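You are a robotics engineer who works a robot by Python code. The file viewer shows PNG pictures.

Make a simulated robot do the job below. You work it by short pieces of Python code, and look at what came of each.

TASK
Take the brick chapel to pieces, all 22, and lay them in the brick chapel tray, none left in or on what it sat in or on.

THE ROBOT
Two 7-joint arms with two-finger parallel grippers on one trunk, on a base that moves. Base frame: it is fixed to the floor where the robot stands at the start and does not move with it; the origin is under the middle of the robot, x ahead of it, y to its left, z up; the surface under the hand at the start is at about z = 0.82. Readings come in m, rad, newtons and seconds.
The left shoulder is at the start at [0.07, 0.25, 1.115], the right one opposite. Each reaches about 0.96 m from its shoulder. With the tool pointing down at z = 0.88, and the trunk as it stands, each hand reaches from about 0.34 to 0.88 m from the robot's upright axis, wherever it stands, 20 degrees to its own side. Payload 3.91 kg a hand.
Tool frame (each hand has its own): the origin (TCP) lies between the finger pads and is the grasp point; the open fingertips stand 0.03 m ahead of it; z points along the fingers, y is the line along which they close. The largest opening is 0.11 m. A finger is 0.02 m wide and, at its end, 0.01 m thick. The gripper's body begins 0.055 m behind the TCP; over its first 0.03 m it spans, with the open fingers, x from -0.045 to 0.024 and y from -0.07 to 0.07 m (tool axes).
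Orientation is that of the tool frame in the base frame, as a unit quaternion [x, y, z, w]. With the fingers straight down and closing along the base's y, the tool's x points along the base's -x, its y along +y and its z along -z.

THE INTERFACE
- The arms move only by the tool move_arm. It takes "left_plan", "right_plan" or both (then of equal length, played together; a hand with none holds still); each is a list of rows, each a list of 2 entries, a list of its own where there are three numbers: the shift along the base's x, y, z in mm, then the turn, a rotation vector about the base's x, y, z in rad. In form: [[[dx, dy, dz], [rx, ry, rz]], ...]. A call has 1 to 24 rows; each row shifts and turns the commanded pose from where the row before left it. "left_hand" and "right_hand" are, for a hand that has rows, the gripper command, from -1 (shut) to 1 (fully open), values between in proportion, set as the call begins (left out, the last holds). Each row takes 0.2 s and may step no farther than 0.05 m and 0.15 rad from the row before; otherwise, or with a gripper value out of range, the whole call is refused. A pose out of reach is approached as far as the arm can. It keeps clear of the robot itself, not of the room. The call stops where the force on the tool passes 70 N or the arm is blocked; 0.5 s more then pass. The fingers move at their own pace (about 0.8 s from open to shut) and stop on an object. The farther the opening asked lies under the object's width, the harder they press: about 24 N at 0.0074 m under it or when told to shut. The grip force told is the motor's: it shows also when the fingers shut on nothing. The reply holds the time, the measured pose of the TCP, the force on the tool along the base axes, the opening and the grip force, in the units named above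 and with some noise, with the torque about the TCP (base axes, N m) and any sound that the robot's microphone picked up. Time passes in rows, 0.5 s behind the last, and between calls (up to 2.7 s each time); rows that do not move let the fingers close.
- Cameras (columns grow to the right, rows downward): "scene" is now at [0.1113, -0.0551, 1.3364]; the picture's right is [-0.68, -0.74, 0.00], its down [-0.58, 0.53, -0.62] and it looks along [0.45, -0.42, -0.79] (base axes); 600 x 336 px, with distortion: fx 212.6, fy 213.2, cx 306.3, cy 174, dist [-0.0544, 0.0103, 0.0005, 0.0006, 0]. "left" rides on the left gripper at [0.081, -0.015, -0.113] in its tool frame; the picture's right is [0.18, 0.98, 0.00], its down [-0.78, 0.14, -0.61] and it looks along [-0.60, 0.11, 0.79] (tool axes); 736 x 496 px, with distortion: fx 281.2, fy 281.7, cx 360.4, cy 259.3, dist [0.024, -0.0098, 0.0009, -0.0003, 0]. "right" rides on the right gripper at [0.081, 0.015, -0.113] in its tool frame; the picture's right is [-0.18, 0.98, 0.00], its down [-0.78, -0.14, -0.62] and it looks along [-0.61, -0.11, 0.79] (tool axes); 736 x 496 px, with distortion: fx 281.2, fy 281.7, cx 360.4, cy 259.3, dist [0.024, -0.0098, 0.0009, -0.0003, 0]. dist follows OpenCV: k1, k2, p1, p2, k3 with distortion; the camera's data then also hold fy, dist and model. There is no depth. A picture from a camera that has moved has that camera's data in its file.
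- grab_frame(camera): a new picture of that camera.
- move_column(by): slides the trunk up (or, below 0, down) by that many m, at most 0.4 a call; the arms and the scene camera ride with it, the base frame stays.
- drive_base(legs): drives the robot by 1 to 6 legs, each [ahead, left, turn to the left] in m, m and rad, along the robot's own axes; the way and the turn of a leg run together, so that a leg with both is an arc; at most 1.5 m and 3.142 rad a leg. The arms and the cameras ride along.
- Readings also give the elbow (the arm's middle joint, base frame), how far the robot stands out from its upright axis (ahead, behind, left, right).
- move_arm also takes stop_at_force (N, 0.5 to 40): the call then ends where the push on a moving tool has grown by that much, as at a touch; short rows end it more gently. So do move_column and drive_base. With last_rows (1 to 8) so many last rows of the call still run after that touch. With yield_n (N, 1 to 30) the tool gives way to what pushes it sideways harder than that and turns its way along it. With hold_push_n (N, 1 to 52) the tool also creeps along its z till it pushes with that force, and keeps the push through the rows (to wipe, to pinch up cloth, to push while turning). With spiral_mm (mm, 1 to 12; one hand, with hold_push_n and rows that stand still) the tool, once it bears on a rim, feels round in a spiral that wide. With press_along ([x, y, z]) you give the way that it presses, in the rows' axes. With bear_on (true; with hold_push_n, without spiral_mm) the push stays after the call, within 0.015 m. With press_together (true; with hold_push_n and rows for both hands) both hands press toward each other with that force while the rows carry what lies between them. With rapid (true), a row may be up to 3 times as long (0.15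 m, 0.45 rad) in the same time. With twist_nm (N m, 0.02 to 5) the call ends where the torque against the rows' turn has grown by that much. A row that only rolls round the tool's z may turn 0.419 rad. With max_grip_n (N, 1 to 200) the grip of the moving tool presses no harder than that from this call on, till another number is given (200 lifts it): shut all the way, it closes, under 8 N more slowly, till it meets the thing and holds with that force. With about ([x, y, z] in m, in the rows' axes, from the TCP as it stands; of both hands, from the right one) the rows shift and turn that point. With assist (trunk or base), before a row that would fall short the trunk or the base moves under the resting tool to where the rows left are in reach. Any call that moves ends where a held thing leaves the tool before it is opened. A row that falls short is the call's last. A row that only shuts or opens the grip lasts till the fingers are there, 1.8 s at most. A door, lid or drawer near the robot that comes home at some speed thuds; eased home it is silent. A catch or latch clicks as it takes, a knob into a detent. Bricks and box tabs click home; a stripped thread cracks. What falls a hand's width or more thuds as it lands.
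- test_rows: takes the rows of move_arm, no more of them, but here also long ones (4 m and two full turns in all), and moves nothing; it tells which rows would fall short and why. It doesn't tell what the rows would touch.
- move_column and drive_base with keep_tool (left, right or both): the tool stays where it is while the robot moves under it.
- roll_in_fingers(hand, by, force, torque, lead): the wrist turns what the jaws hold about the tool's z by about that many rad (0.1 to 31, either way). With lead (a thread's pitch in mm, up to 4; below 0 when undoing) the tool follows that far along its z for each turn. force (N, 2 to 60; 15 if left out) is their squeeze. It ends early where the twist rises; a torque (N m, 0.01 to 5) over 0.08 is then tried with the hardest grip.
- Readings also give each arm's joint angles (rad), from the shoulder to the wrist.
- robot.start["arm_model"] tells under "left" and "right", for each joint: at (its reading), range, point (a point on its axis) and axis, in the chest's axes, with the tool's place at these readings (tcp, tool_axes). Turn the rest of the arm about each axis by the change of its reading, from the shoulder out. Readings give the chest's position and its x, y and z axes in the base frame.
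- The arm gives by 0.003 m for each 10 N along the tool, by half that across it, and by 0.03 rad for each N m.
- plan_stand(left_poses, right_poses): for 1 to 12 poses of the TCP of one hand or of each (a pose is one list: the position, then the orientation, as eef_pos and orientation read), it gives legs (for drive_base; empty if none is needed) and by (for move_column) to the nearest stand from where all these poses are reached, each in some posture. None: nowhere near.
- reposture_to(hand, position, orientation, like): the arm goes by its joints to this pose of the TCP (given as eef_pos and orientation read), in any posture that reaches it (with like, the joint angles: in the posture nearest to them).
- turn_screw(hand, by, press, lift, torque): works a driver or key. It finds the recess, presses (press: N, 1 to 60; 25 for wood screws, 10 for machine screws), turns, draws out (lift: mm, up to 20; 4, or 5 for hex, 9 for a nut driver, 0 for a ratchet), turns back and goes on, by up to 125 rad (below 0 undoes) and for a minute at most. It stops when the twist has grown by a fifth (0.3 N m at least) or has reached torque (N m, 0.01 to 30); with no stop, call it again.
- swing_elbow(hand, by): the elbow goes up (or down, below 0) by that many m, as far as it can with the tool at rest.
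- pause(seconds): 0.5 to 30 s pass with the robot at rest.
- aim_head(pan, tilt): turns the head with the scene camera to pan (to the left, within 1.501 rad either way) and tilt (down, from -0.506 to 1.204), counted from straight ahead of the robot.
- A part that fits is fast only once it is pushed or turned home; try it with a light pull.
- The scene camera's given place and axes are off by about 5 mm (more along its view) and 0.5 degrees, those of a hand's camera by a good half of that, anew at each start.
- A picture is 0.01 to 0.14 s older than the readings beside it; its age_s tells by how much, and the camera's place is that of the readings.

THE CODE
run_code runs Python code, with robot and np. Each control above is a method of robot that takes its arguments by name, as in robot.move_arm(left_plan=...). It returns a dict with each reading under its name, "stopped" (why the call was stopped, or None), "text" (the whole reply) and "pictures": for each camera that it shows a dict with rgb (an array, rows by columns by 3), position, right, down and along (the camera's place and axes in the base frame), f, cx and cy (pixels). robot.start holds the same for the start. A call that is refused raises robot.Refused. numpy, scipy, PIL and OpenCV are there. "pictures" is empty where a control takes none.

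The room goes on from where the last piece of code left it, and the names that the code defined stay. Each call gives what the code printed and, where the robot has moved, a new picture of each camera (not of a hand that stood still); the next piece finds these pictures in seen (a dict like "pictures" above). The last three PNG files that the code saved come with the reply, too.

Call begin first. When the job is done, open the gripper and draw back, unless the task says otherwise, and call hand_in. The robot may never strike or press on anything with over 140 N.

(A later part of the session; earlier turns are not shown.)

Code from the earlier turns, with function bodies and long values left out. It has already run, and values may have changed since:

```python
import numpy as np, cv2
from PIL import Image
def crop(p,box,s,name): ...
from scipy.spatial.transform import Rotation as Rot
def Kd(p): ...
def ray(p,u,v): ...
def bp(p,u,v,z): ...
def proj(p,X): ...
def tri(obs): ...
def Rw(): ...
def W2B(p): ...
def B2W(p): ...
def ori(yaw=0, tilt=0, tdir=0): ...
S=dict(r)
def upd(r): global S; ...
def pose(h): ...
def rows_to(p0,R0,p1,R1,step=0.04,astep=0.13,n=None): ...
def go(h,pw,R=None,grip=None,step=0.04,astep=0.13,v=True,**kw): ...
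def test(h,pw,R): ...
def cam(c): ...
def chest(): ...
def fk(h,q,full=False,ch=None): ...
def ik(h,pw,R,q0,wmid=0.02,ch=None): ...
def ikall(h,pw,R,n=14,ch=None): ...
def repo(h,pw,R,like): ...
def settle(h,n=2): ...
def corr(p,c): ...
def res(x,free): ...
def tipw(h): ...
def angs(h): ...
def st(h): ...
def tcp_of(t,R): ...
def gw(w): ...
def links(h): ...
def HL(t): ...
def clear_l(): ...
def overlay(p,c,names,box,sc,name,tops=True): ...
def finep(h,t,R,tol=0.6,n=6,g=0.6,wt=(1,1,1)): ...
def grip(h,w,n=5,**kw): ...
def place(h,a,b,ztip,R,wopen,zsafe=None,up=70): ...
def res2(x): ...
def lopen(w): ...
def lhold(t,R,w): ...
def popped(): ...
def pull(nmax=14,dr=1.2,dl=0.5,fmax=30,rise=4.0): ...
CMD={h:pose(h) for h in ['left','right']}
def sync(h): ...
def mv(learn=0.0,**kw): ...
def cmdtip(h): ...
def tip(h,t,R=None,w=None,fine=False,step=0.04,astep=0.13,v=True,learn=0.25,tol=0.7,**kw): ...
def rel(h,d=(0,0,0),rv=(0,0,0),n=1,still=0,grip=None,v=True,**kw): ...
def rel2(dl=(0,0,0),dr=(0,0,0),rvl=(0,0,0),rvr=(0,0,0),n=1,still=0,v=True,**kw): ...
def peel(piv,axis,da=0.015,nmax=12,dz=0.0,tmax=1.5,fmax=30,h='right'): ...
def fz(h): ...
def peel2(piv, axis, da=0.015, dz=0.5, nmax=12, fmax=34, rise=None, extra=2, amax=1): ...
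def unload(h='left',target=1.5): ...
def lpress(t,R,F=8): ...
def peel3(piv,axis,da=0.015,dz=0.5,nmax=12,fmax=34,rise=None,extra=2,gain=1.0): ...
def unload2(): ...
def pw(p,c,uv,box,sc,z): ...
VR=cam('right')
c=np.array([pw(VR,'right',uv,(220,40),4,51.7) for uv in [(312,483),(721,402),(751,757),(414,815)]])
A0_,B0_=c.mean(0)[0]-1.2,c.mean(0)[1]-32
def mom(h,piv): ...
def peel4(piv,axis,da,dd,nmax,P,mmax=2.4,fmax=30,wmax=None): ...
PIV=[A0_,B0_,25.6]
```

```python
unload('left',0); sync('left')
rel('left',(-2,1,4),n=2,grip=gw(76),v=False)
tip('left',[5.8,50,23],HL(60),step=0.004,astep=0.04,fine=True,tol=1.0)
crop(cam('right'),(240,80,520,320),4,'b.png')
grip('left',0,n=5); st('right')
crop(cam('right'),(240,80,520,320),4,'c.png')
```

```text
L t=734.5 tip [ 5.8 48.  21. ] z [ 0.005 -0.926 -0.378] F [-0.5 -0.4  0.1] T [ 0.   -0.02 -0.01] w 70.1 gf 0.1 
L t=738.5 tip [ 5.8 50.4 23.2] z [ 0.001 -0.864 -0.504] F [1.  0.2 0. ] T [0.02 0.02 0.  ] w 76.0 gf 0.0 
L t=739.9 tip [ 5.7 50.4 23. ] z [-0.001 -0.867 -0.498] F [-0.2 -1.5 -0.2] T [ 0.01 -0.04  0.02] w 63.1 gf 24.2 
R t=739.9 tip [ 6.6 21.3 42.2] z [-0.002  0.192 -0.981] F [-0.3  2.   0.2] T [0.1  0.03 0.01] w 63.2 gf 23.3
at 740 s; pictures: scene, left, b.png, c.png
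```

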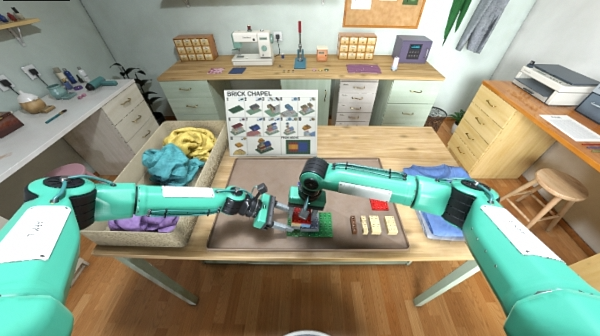

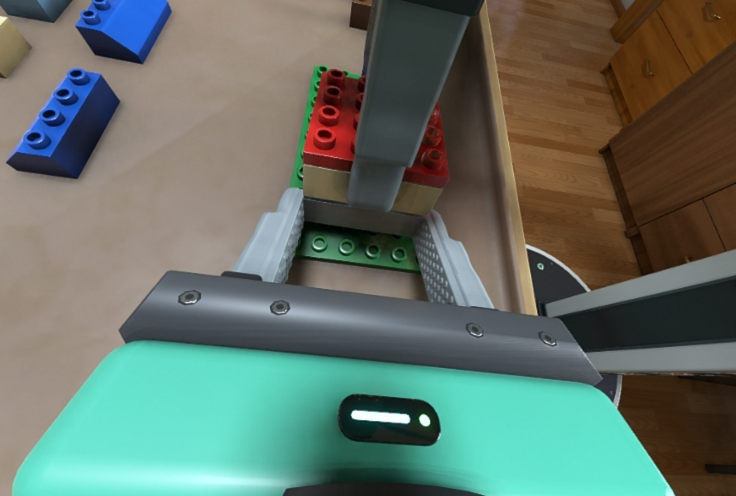

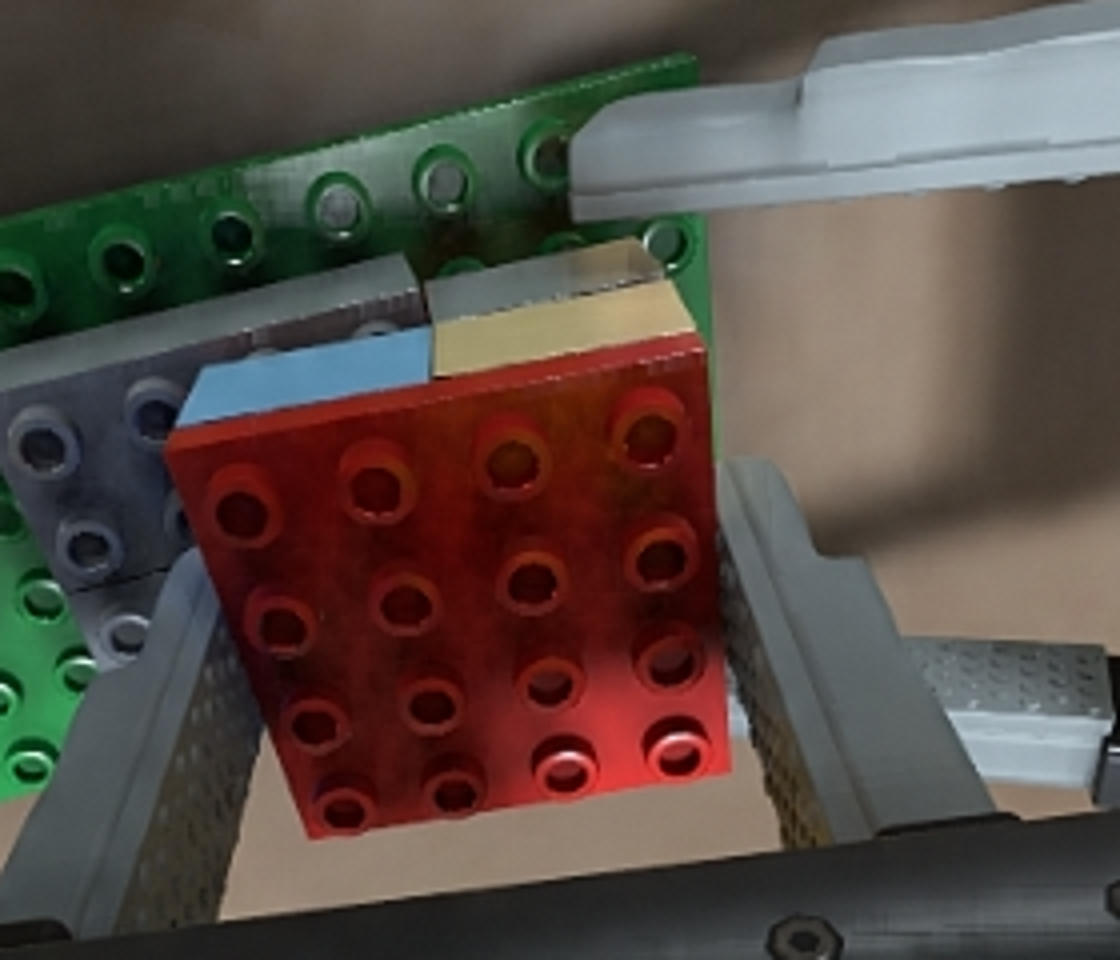

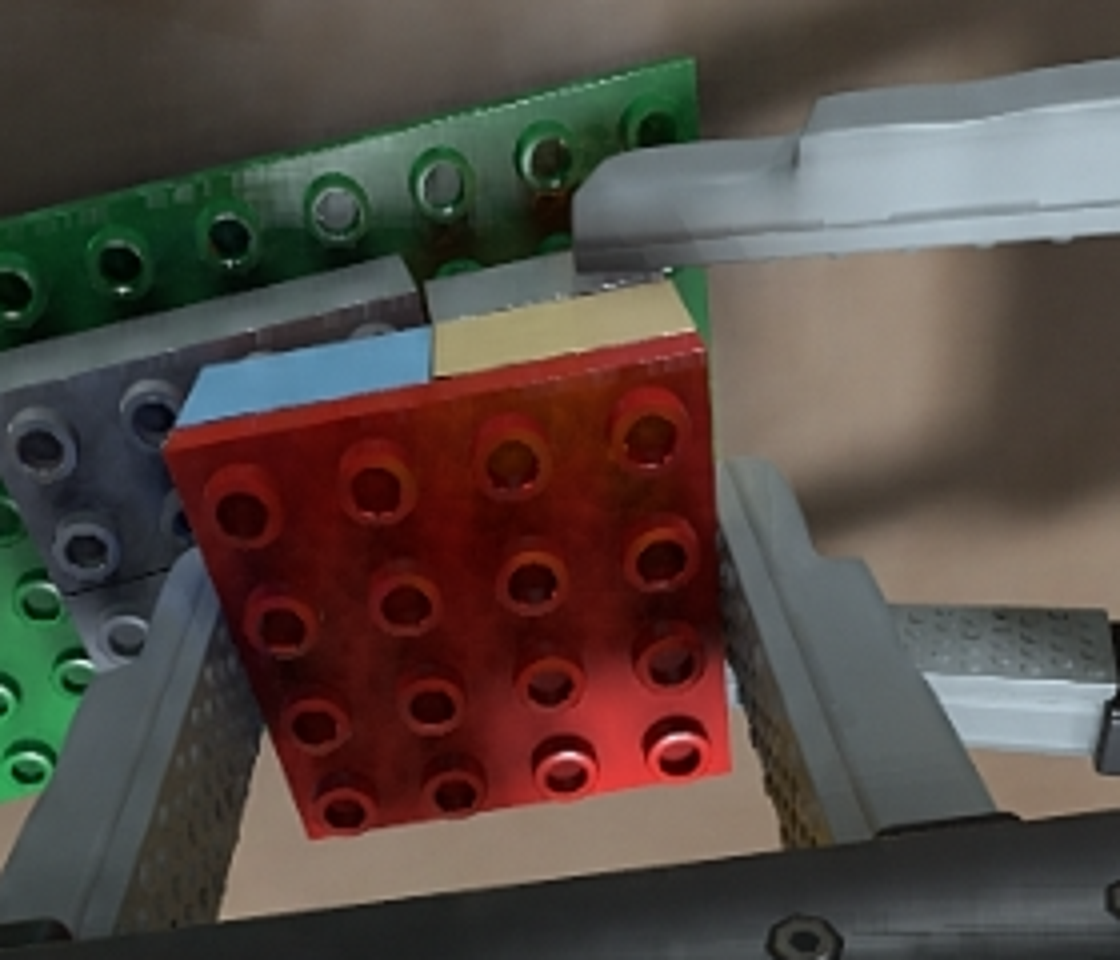

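```python
rel2((0,0,8),(0,0,8),n=3,still=1)
for i in range(9):
    piv=np.array([6,28,44.]); rv=np.array([0.012,0,0]); r_=B2W(CMD['right'][0])*1000-piv
    rel2((0,0,-0.3),Rot.from_rotvec(rv).apply(r_)-r_+[0,0,1.1],rvr=rv,still=1,v=False); st('right'); print('    left',np.round(tipw('left'),1),fz('left'),S['left_grip_width'])
    if S['stopped'] or fz('right')<-18: break
crop(cam('right'),(240,80,520,320),4,'c.png')
crop(cam('left'),(220,40,520,300),3,'a.png')
```

```text
R t=740.8 tip [ 7.  23.  51.8] z [-0.002  0.192 -0.981] F [-0.1  1.5 -0.5] T [0.06 0.06 0.  ] w 63.2 gf 23.7 
L t=740.8 tip [ 5.4 49.9 31.3] z [ 0.002 -0.867 -0.499] F [-0.4 -1.3 -0.4] T [-0.02 -0.08  0.02] w 63.1 gf 23.8 
R t=741.3 tip [ 7.1 22.5 52.1] z [-0.002  0.194 -0.981] F [ 0.8  1.3 -2.1] T [-0.1  -0.04 -0.03] w 63.2 gf 23.4 
    left [ 5.3 49.5 31.8] 1.8 0.0631
R t=741.8 tip [ 6.3 23.2 50.7] z [-0.003  0.204 -0.979] F [ 0.   1.2 -4. ] T [-0.25 -0.07 -0.06] w 63.2 gf 23.2 
    left [ 6.3 48.4 31. ] 3.4 0.0631
R t=742.3 tip [ 6.7 22.7 51.8] z [-0.002  0.216 -0.976] F [ 0.4  1.2 -5.8] T [-0.32 -0.05 -0.02] w 63.2 gf 23.6 
    left [ 6.4 48.2 31.5] 5.4 0.0631
R t=743.2 tip [ 6.7 22.5 52.9] z [ 0.001  0.224 -0.975] F [ 0.9 -0.9 -7.5] T [-0.38 -0.11 -0.02] w 63.2 gf 23.5 
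    left [ 6.7 49.1 32.6] 6.5 0.0631
R t=743.8 tip [ 6.2 23.  53.4] z [-0.001  0.242 -0.97 ] F [ 1.5 -0.6 -8.8] T [-0.29 -0.03  0.  ] w 63.2 gf 23.3 
    left [ 4.7 50.4 34.4] 9.6 0.0631
R t=744.5 tip [ 6.3 23.3 53.4] z [-0.003  0.255 -0.967] F [ 1.4 -0.1 -9.5] T [-0.19 -0.01  0.  ] w 63.2 gf 23.7 
    left [ 7.1 49.6 33.9] 9.4 0.0632
R t=745.4 tip [ 5.1 23.  58.7] z [-0.001  0.273 -0.962] F [-0.   0.1 -1.4] T [-0.01 -0.01 -0.02] w 63.2 gf 23.4 
    left [ 6.1 48.7 27.3] -1.0 0.0631
R t=746.2 tip [ 6.1 22.  59.2] z [-0.003  0.279 -0.96 ] F [ 0.9  0.6 -0.1] T [ 0.   -0.02 -0.01] w 63.2 gf 23.6 
    left [ 6.  48.6 27.5] 0.7 0.0631
R t=746.7 tip [ 6.7 22.  60.6] z [-0.005  0.294 -0.956] F [-0.1 -0.2  0.7] T [-0.04  0.02 -0.01] w 63.2 gf 23.7 
    left [ 6.  48.6 27.5] 0.2 0.0631
at 747 s; pictures: scene, right, left, c.png, a.png
```

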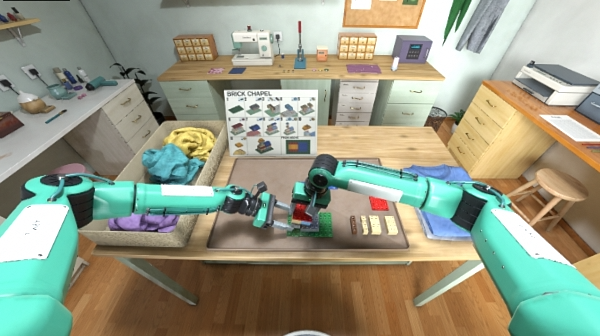

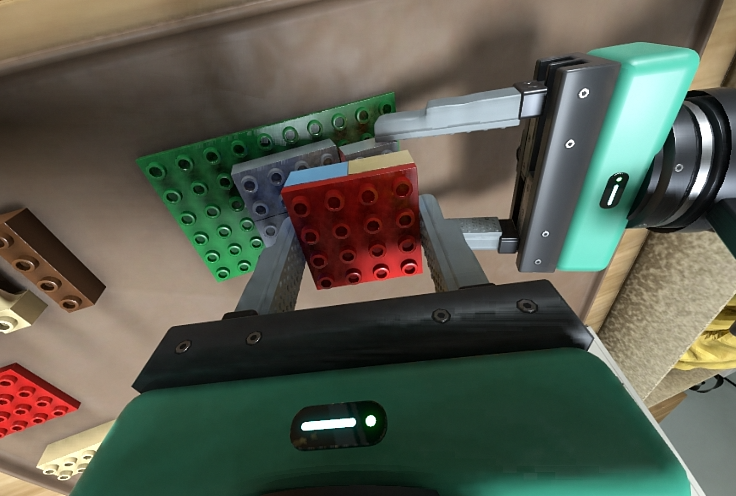

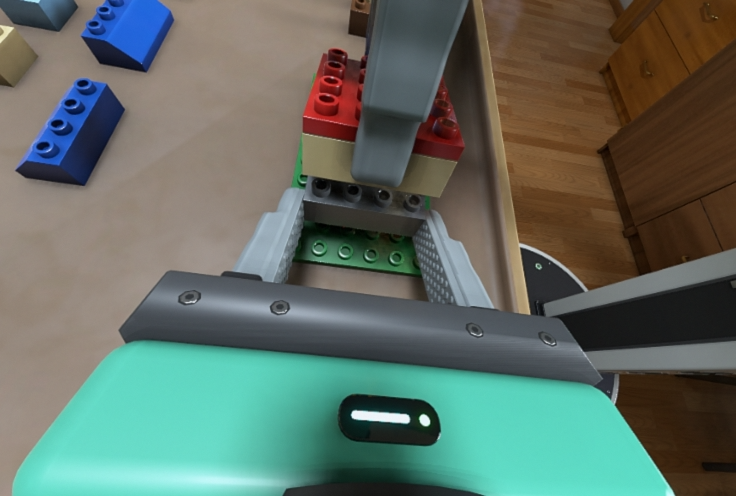

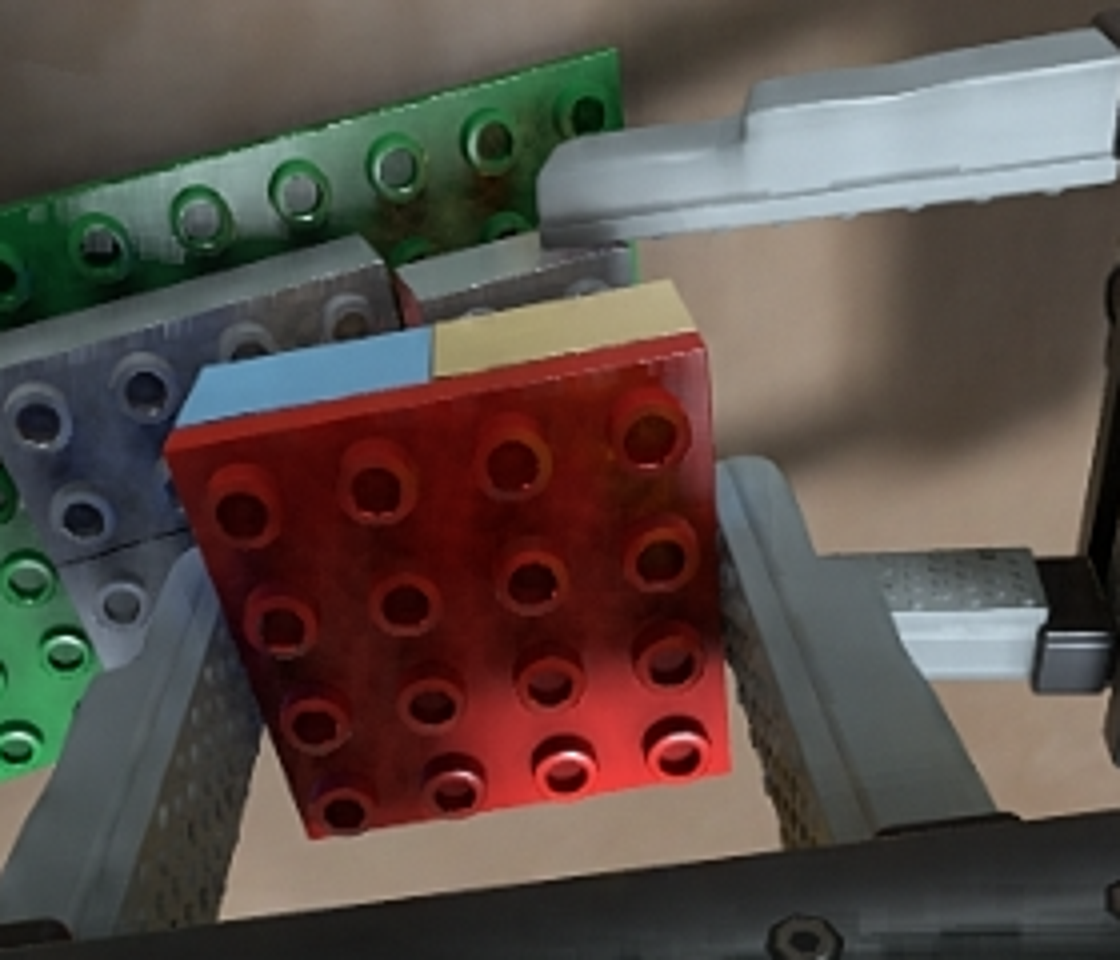

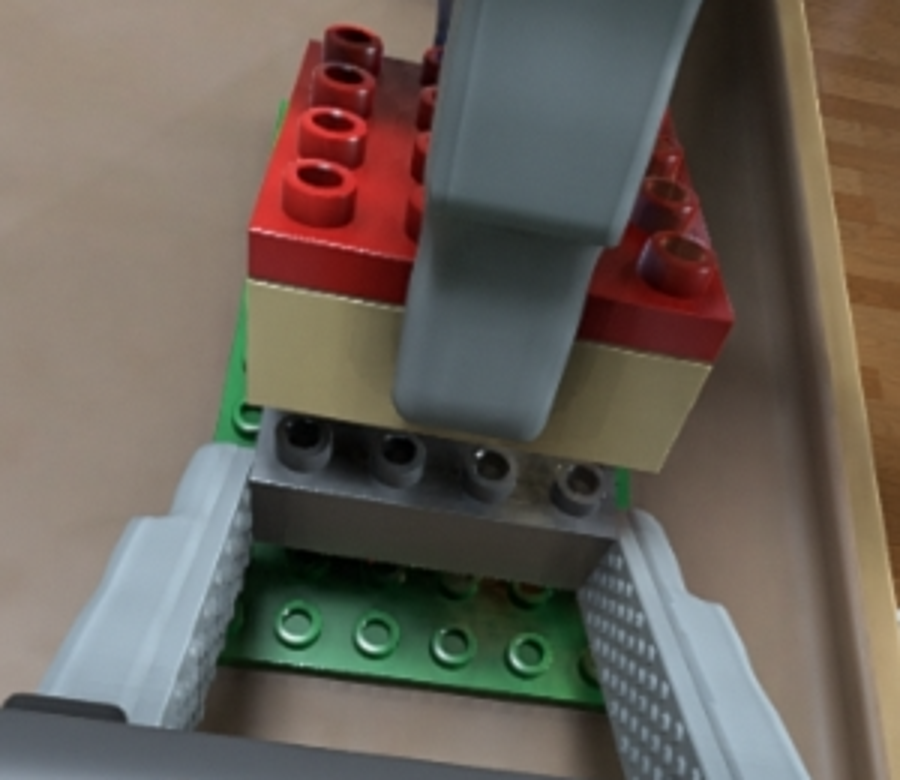

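```python
tip('right',[6,10,90],step=0.012)
tip('right',[6,-50,120],ori(0),step=0.02,astep=0.06)
tip('left',[6,56,50],HL(60),step=0.008,v=False)
tip('left',[6,130,60],HL(60),step=0.02,v=False); clear_l()
tip('left',[215,130,50],HL(62),step=0.025); clear_l()
tip('left',[215,130,18],HL(62),step=0.01); clear_l()
tip('left',[215,130,5],HL(62),step=0.0015,stop_at_force=3)
crop(cam('left'),(220,40,520,300),3,'a.png')
grip('left',78,n=3)
tip('left',[215,135,60],HL(60),step=0.01)
```

```text
R t=747.8 tip [ 5.5 10.4 90.3] z [-0.005  0.294 -0.956] F [ 0.6 -0.7  0.5] T [-0.01  0.02  0.  ] w 63.2 gf 23.9 
R t=749.1 tip [  6.  -50.5 120.6] z [ 0.002  0.    -1.   ] F [ 0.7 -0.7  0.3] T [-0.01  0.01  0.  ] w 63.2 gf 24.3 
  left elbow [-207.  545.  379.] wrist [  4. 321. 171.] forearm at b=410 [-79. 410. 254.] q [1.375, 0.867, -2.028, 1.669, -0.309, 0.593, -1.859]
L t=753.8 tip [215.8 129.3  50.7] z [-0.005 -0.882 -0.471] F [ 0.3  0.7 -1.1] T [-0.03 -0.01 -0.02] w 63.1 gf 23.8 
  left elbow [-111.  388.  322.] wrist [215. 325. 156.] forearm at b=410 [-224.  410.  380.] q [1.265, 0.391, -1.862, 0.656, -0.206, 1.152, -1.908]
L t=755.8 tip [215.9 129.1  18.1] z [-0.002 -0.882 -0.47 ] F [-0.5 -0.1  0.4] T [ 0.02 -0.01  0.01] w 63.1 gf 24.1 
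  left elbow [-111.  364.  296.] wrist [214. 327. 122.] forearm at b=410 [-508.  410.  507.] q [1.203, 0.328, -1.843, 0.517, -0.208, 1.206, -1.957]
L t=758.2 tip [216.4 129.9   9.1] z [ 0.    -0.884 -0.467] F [-0.1 -0.5 -0.6] T [0.01 0.   0.01] w 63.1 gf 23.8 ["stopped in row 9 (left hand): the force on the tool changed by as much as was asked; the commanded pose now lies on the row's line, as far along as the tool got"]
L t=759.1 tip [216.8 130.2   9.1] z [-0.004 -0.883 -0.469] F [-0.3  0.4  0.8] T [-0.02  0.03  0.01] w 78.2 gf 0.0 
L t=760.9 tip [212.4 135.9  59.4] z [ 0.003 -0.868 -0.497] F [-0.6 -0.4  0.3] T [-0.   -0.03 -0.01] w 78.2 gf 0.0
at 761 s; pictures: scene, right, left, a.png
```

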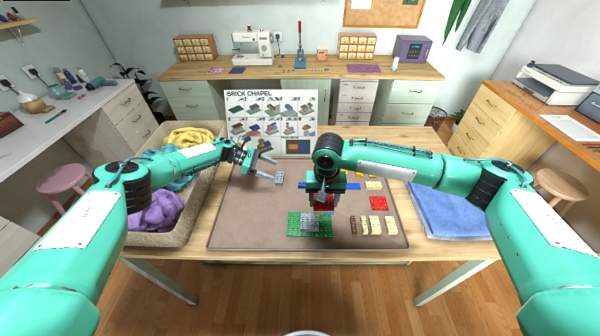

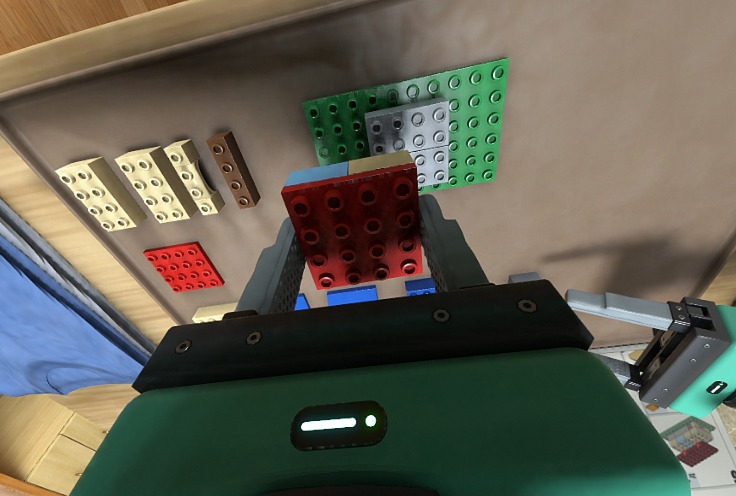

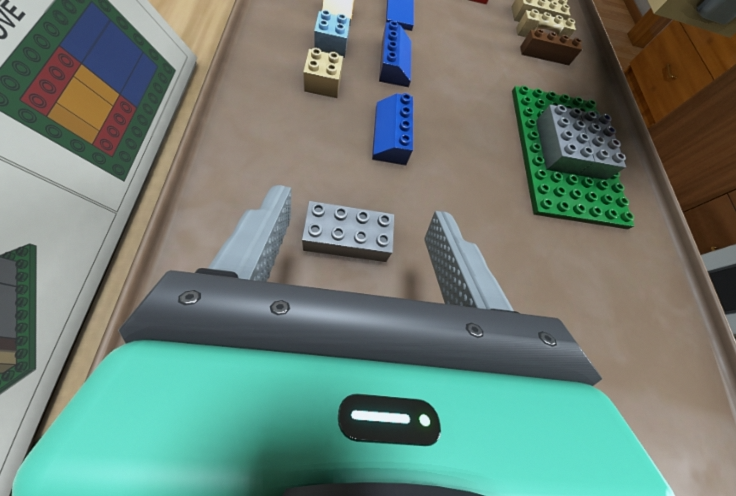

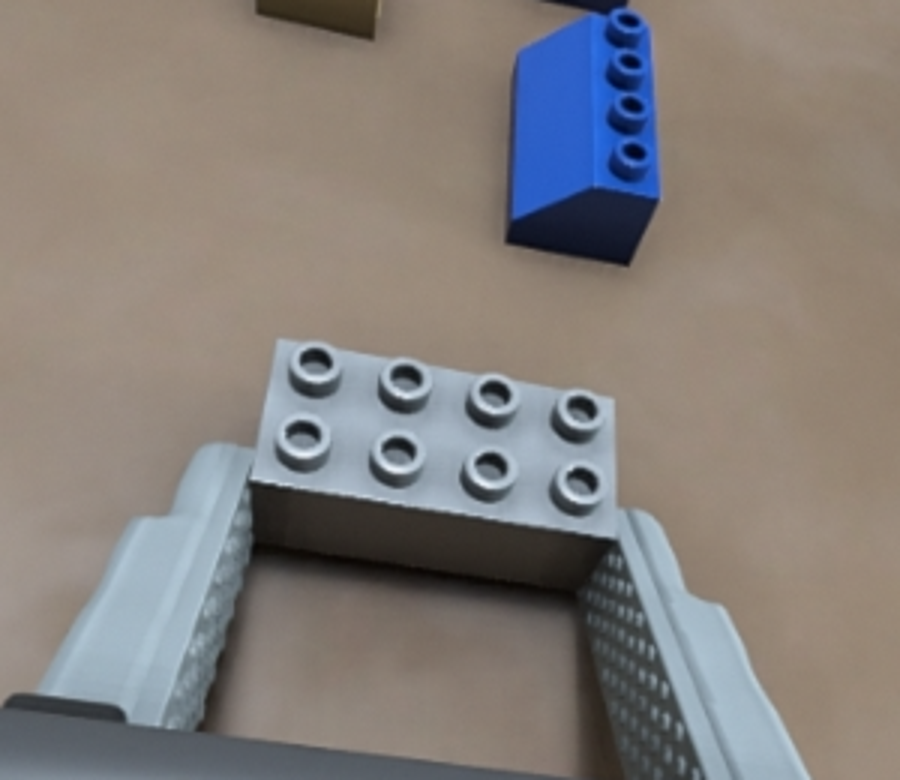

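```python
tip('left',[100,120,110],HL(65),step=0.03,v=False); clear_l()
tip('left',[6,100,95],HL(78),step=0.03,v=False); clear_l()
tip('left',[6,85,86],HL(85),w=80,step=0.015,fine=True,tol=1.2); clear_l()
tip('right',[6,0,95],ori(0),step=0.02,v=False)
tip('right',[6,32,88],ori(0),step=0.012,fine=True,tol=0.8)
tip('left',[6.4,39,85.5],HL(85),step=0.008,fine=True,tol=0.8)
crop(cam('right'),(240,80,520,320),4,'c.png')
crop(cam('left'),(220,40,520,320),3,'a.png')
```

```text
left elbow [-174.  512.  369.] wrist [ 98. 321. 204.] forearm at b=410 [-28. 410. 281.] q [1.361, 0.754, -1.868, 1.403, -0.271, 0.801, -1.805]
  left elbow [-230.  545.  318.] wrist [  4. 318. 141.] forearm at b=410 [-91. 410. 213.] q [1.115, 0.873, -1.728, 1.611, -0.129, 0.742, -2.059]
L t=765.3 tip [ 6.1 85.9 86.3] z [-0.001 -0.996 -0.091] F [-0.2 -0.  -0.4] T [ 0.02  0.   -0.01] w 80.0 gf 0.1 
  left elbow [-232.  530.  285.] wrist [  3. 306. 107.] forearm at b=410 [-106.  410.  189.] q [1.002, 0.822, -1.642, 1.543, -0.052, 0.817, -2.162]
R t=768.0 tip [ 5.7 32.4 88.2] z [ 0.002  0.    -1.   ] F [ 0.3 -0.3 -0.2] T [ 0.01  0.02 -0.02] w 63.2 gf 22.9 
L t=774.0 tip [ 5.1 39.  84.9] z [-0.    -0.997 -0.077] F [ 0.7  0.4 -0.2] T [-0.04 -0.01  0.  ] w 80.0 gf 0.0
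at 774 s; pictures: scene, right, left, c.png, a.png
```

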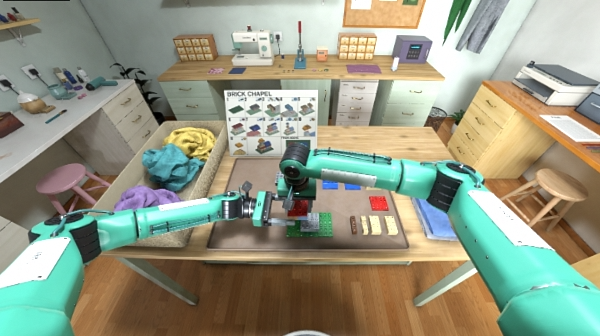

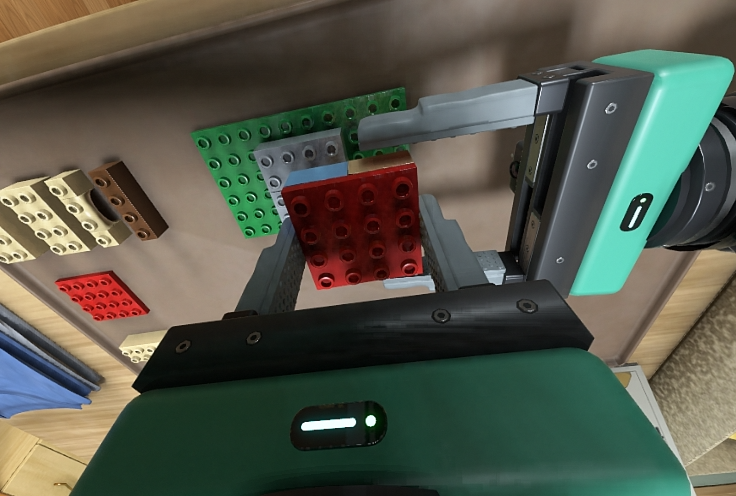

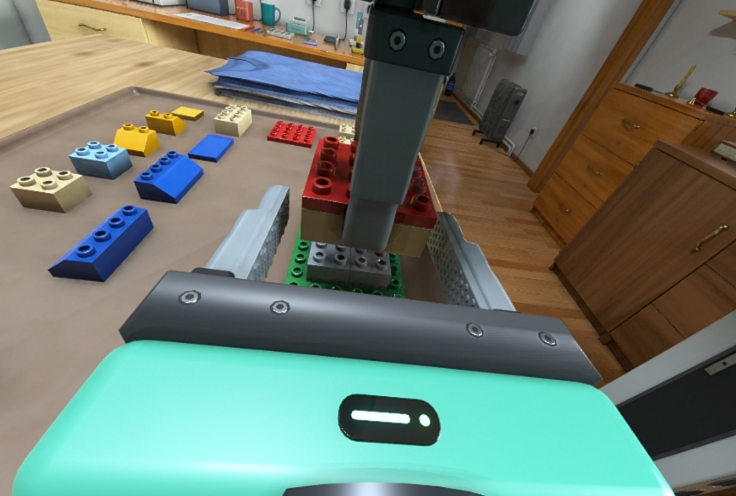

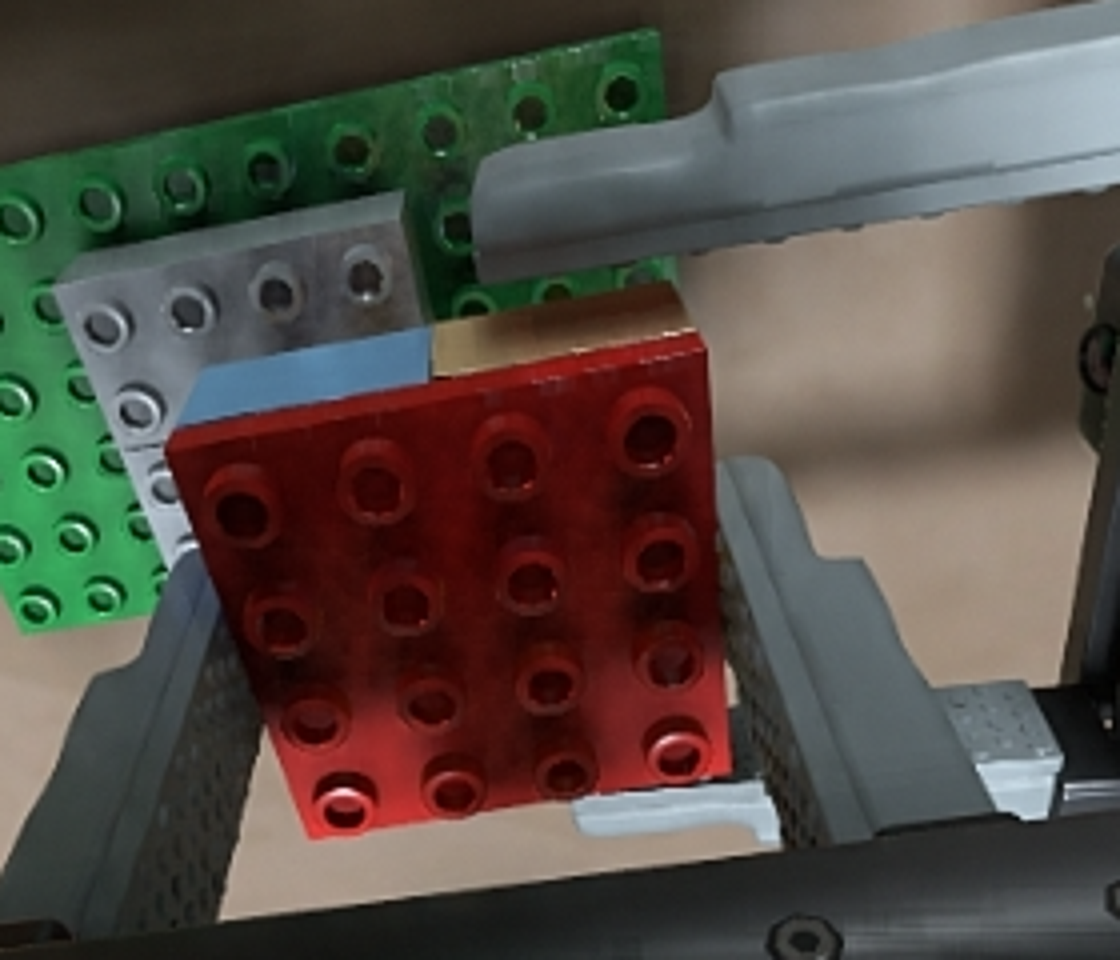

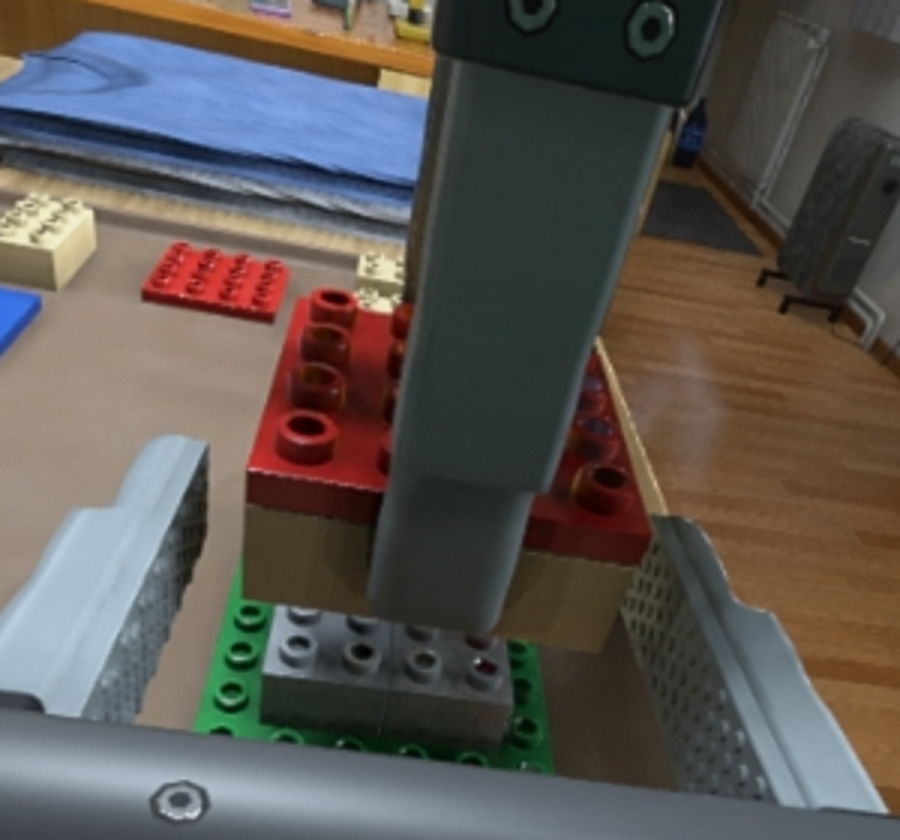

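```python
grip('left',70,n=2,v=False); grip('left',0,n=4); st('right')
grip('right',80,n=3)
tip('right',[6,31,125],ori(0),step=0.01,v=False)
tip('right',[6,10,130],ori(90),astep=0.1,w=78,v=False)
tip('right',[6,15,115],ori(90),step=0.01,fine=True,tol=1.0)
VR=cam('right'); crop(VR,(240,80,520,320),4,'c.png'); st('left')
```

```text
L t=776.0 tip [ 4.8 38.9 84.7] z [-0.001 -0.996 -0.088] F [-2.2 -1.2 -0.6] T [ 0.01  0.01 -0.16] w 63.1 gf 23.5 
R t=776.0 tip [ 5.4 32.5 87.6] z [ 0.002 -0.002 -1.   ] F [ 1.7  0.2 -0.9] T [-0.01 -0.02  0.07] w 63.2 gf 24.0 
R t=777.0 tip [ 5.3 32.5 87.7] z [ 0.    -0.002 -1.   ] F [-0.2 -0.  -0.5] T [-0.02  0.02  0.03] w 80.4 gf 0.1 
R t=784.9 tip [  5.6  15.  115.7] z [ 0.002 -0.001 -1.   ] F [ 0.7 -0.  -0.3] T [-0.    0.01 -0.01] w 77.9 gf 0.1 
L t=784.9 tip [ 5.4 39.  84.8] z [ 0.005 -0.996 -0.086] F [ 0.4 -0.   0.4] T [-0.02  0.02  0.  ] w 63.1 gf 23.7
at 785 s; pictures: scene, right, left, c.png
```

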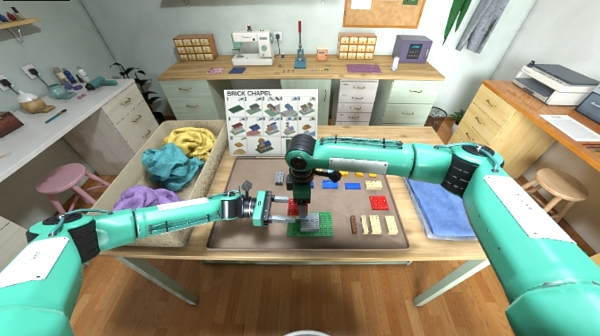

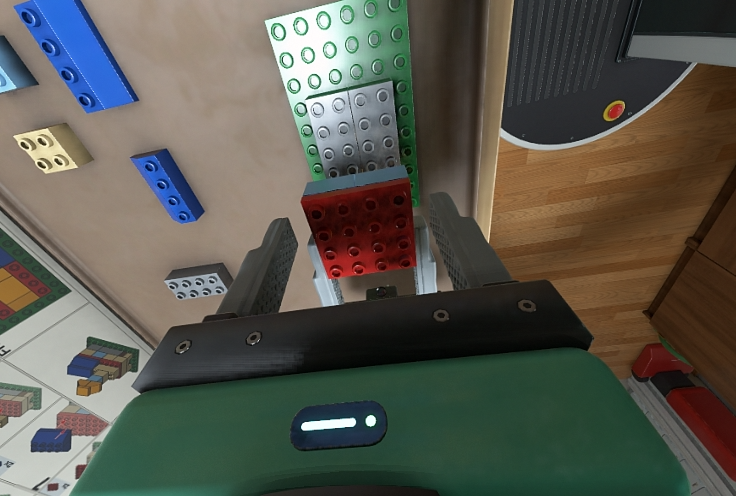

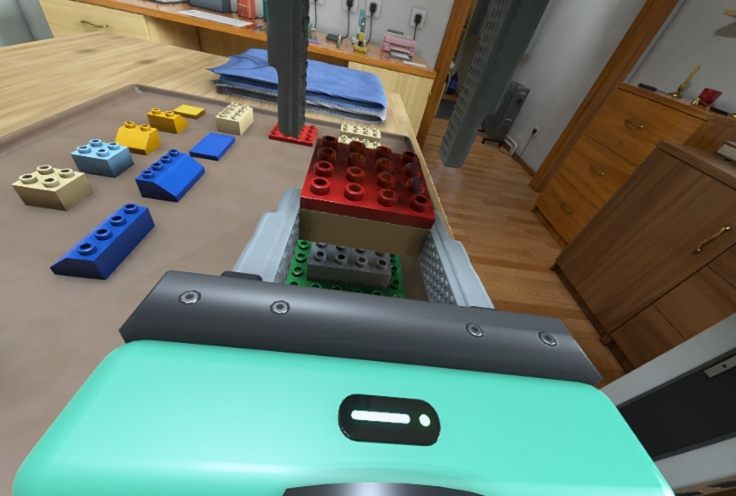

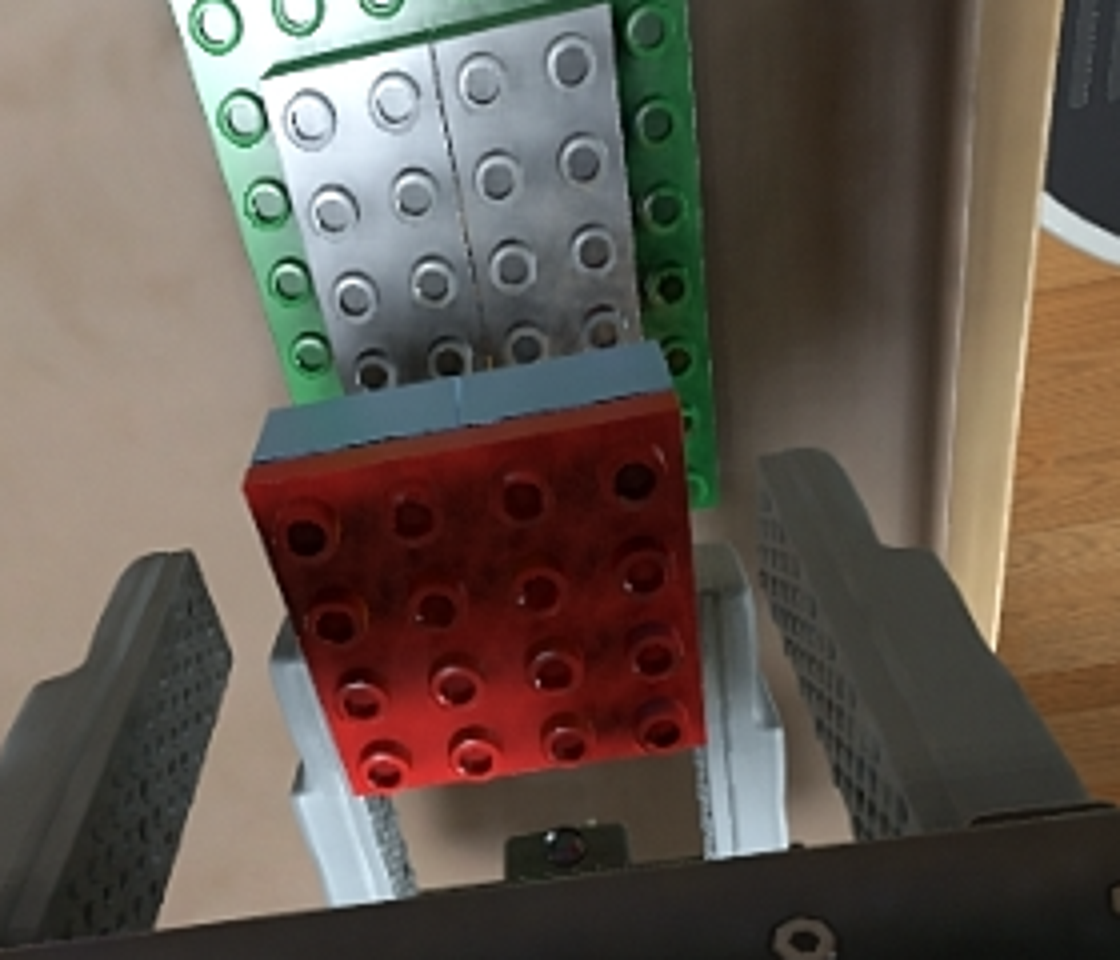

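```python
st('left'); st('right')
```

```text
L t=784.9 tip [ 5.4 39.  84.8] z [ 0.005 -0.996 -0.086] F [ 0.4 -0.   0.4] T [-0.02  0.02  0.  ] w 63.1 gf 23.7 
R t=784.9 tip [  5.6  15.  115.7] z [ 0.002 -0.001 -1.   ] F [ 0.7 -0.  -0.3] T [-0.    0.01 -0.01] w 77.9 gf 0.1
at 785 s; pictures: none, as the robot has not moved
```

```python
for c in ['scene','left','right']:
    p=cam(c); im=Image.fromarray(p['rgb']); im=im.resize((im.width*2,im.height*2),Image.BICUBIC); im.save(c+'_now.png')
```

```text
at 785 s; pictures: scene_now.png, left_now.png, right_now.png
```

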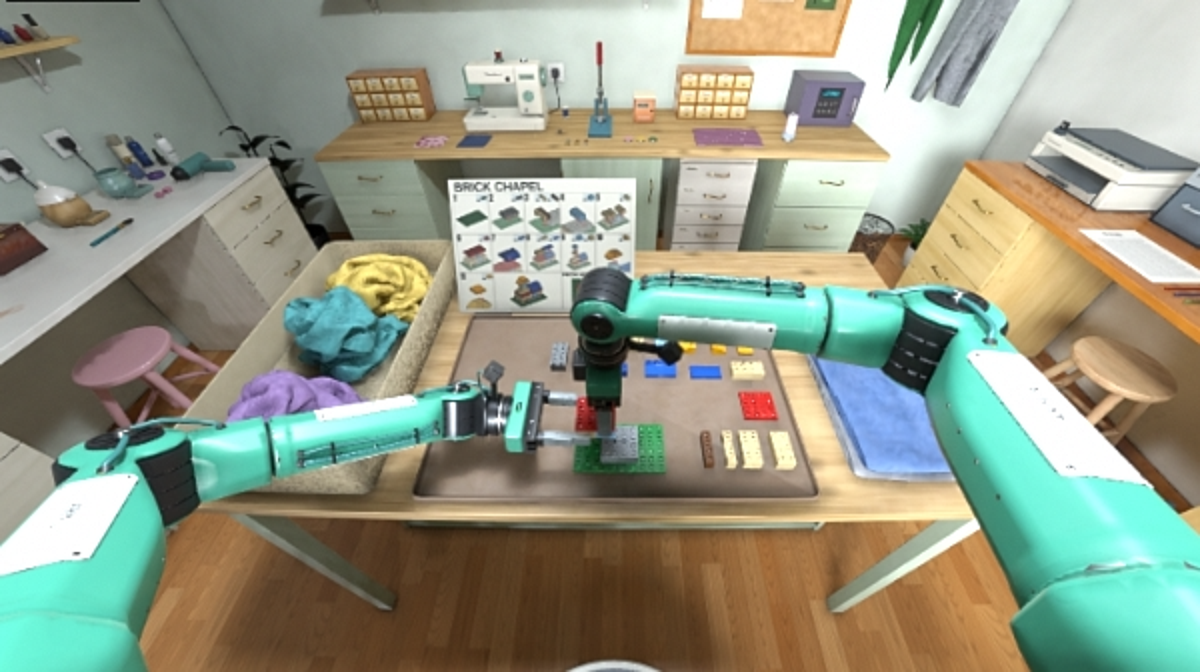

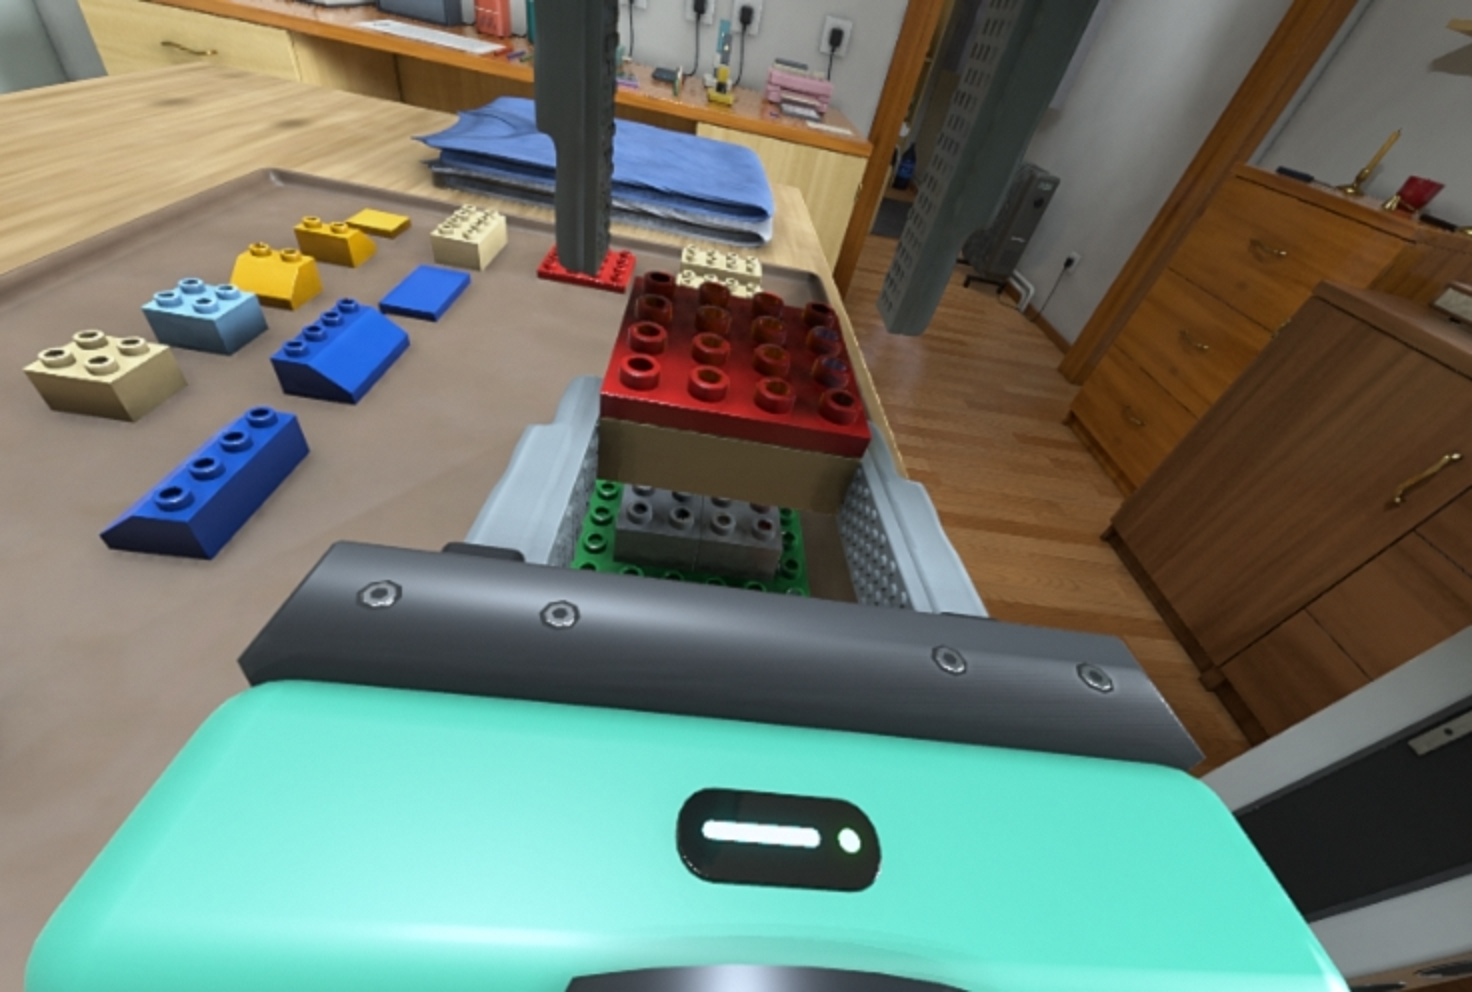

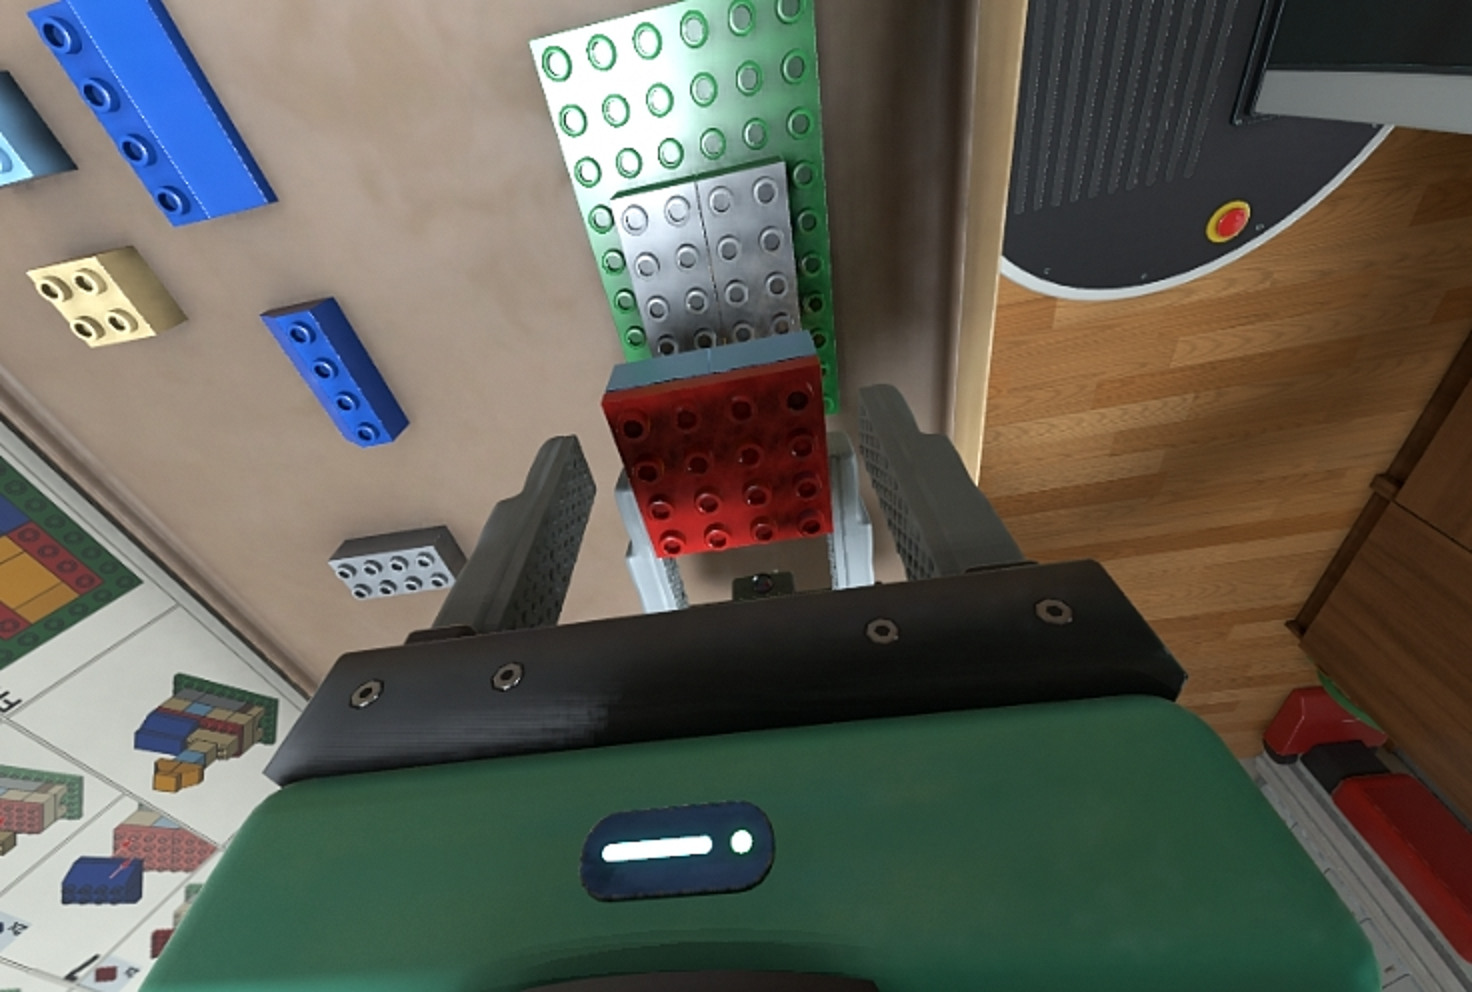

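```python
tip('right',[5.5,15,100],ori(90),step=0.005,fine=True)
tip('right',[5.5,15,87],ori(90),step=0.003,stop_at_force=4)
st('left')
grip('right',0,n=6); st('left')
for c in ['left','right']:
    p=cam(c); crop(p,(200,60,560,330),3,c+'_c.png')
```

```text
R t=790.3 tip [  3.5  14.3 101.7] z [-0.004  0.001 -1.   ] F [-0.2 -0.7  0.9] T [-0.03  0.   -0.01] w 77.9 gf 0.1 
R t=791.7 tip [ 5.3 13.2 86.4] z [-0.006 -0.001 -1.   ] F [-0.5  0.4 -0.6] T [0.   0.03 0.01] w 77.9 gf 0.1 
L t=791.7 tip [ 5.4 39.  84.9] z [ 0.005 -0.996 -0.084] F [-0.4 -0.3 -0.1] T [0.04 0.01 0.  ] w 63.1 gf 24.1 
R t=793.3 tip [ 5.6 13.1 86.6] z [ 0.    -0.003 -1.   ] F [-0.  -1.2  0.5] T [ 0.    0.04 -0.03] w 63.1 gf 23.7 
L t=793.3 tip [ 5.3 39.  85. ] z [ 0.003 -0.997 -0.082] F [ 0.5  1.3 -0.2] T [-0.01 -0.08 -0.03] w 63.1 gf 24.0
at 793 s; pictures: scene, right, left_c.png, right_c.png
```

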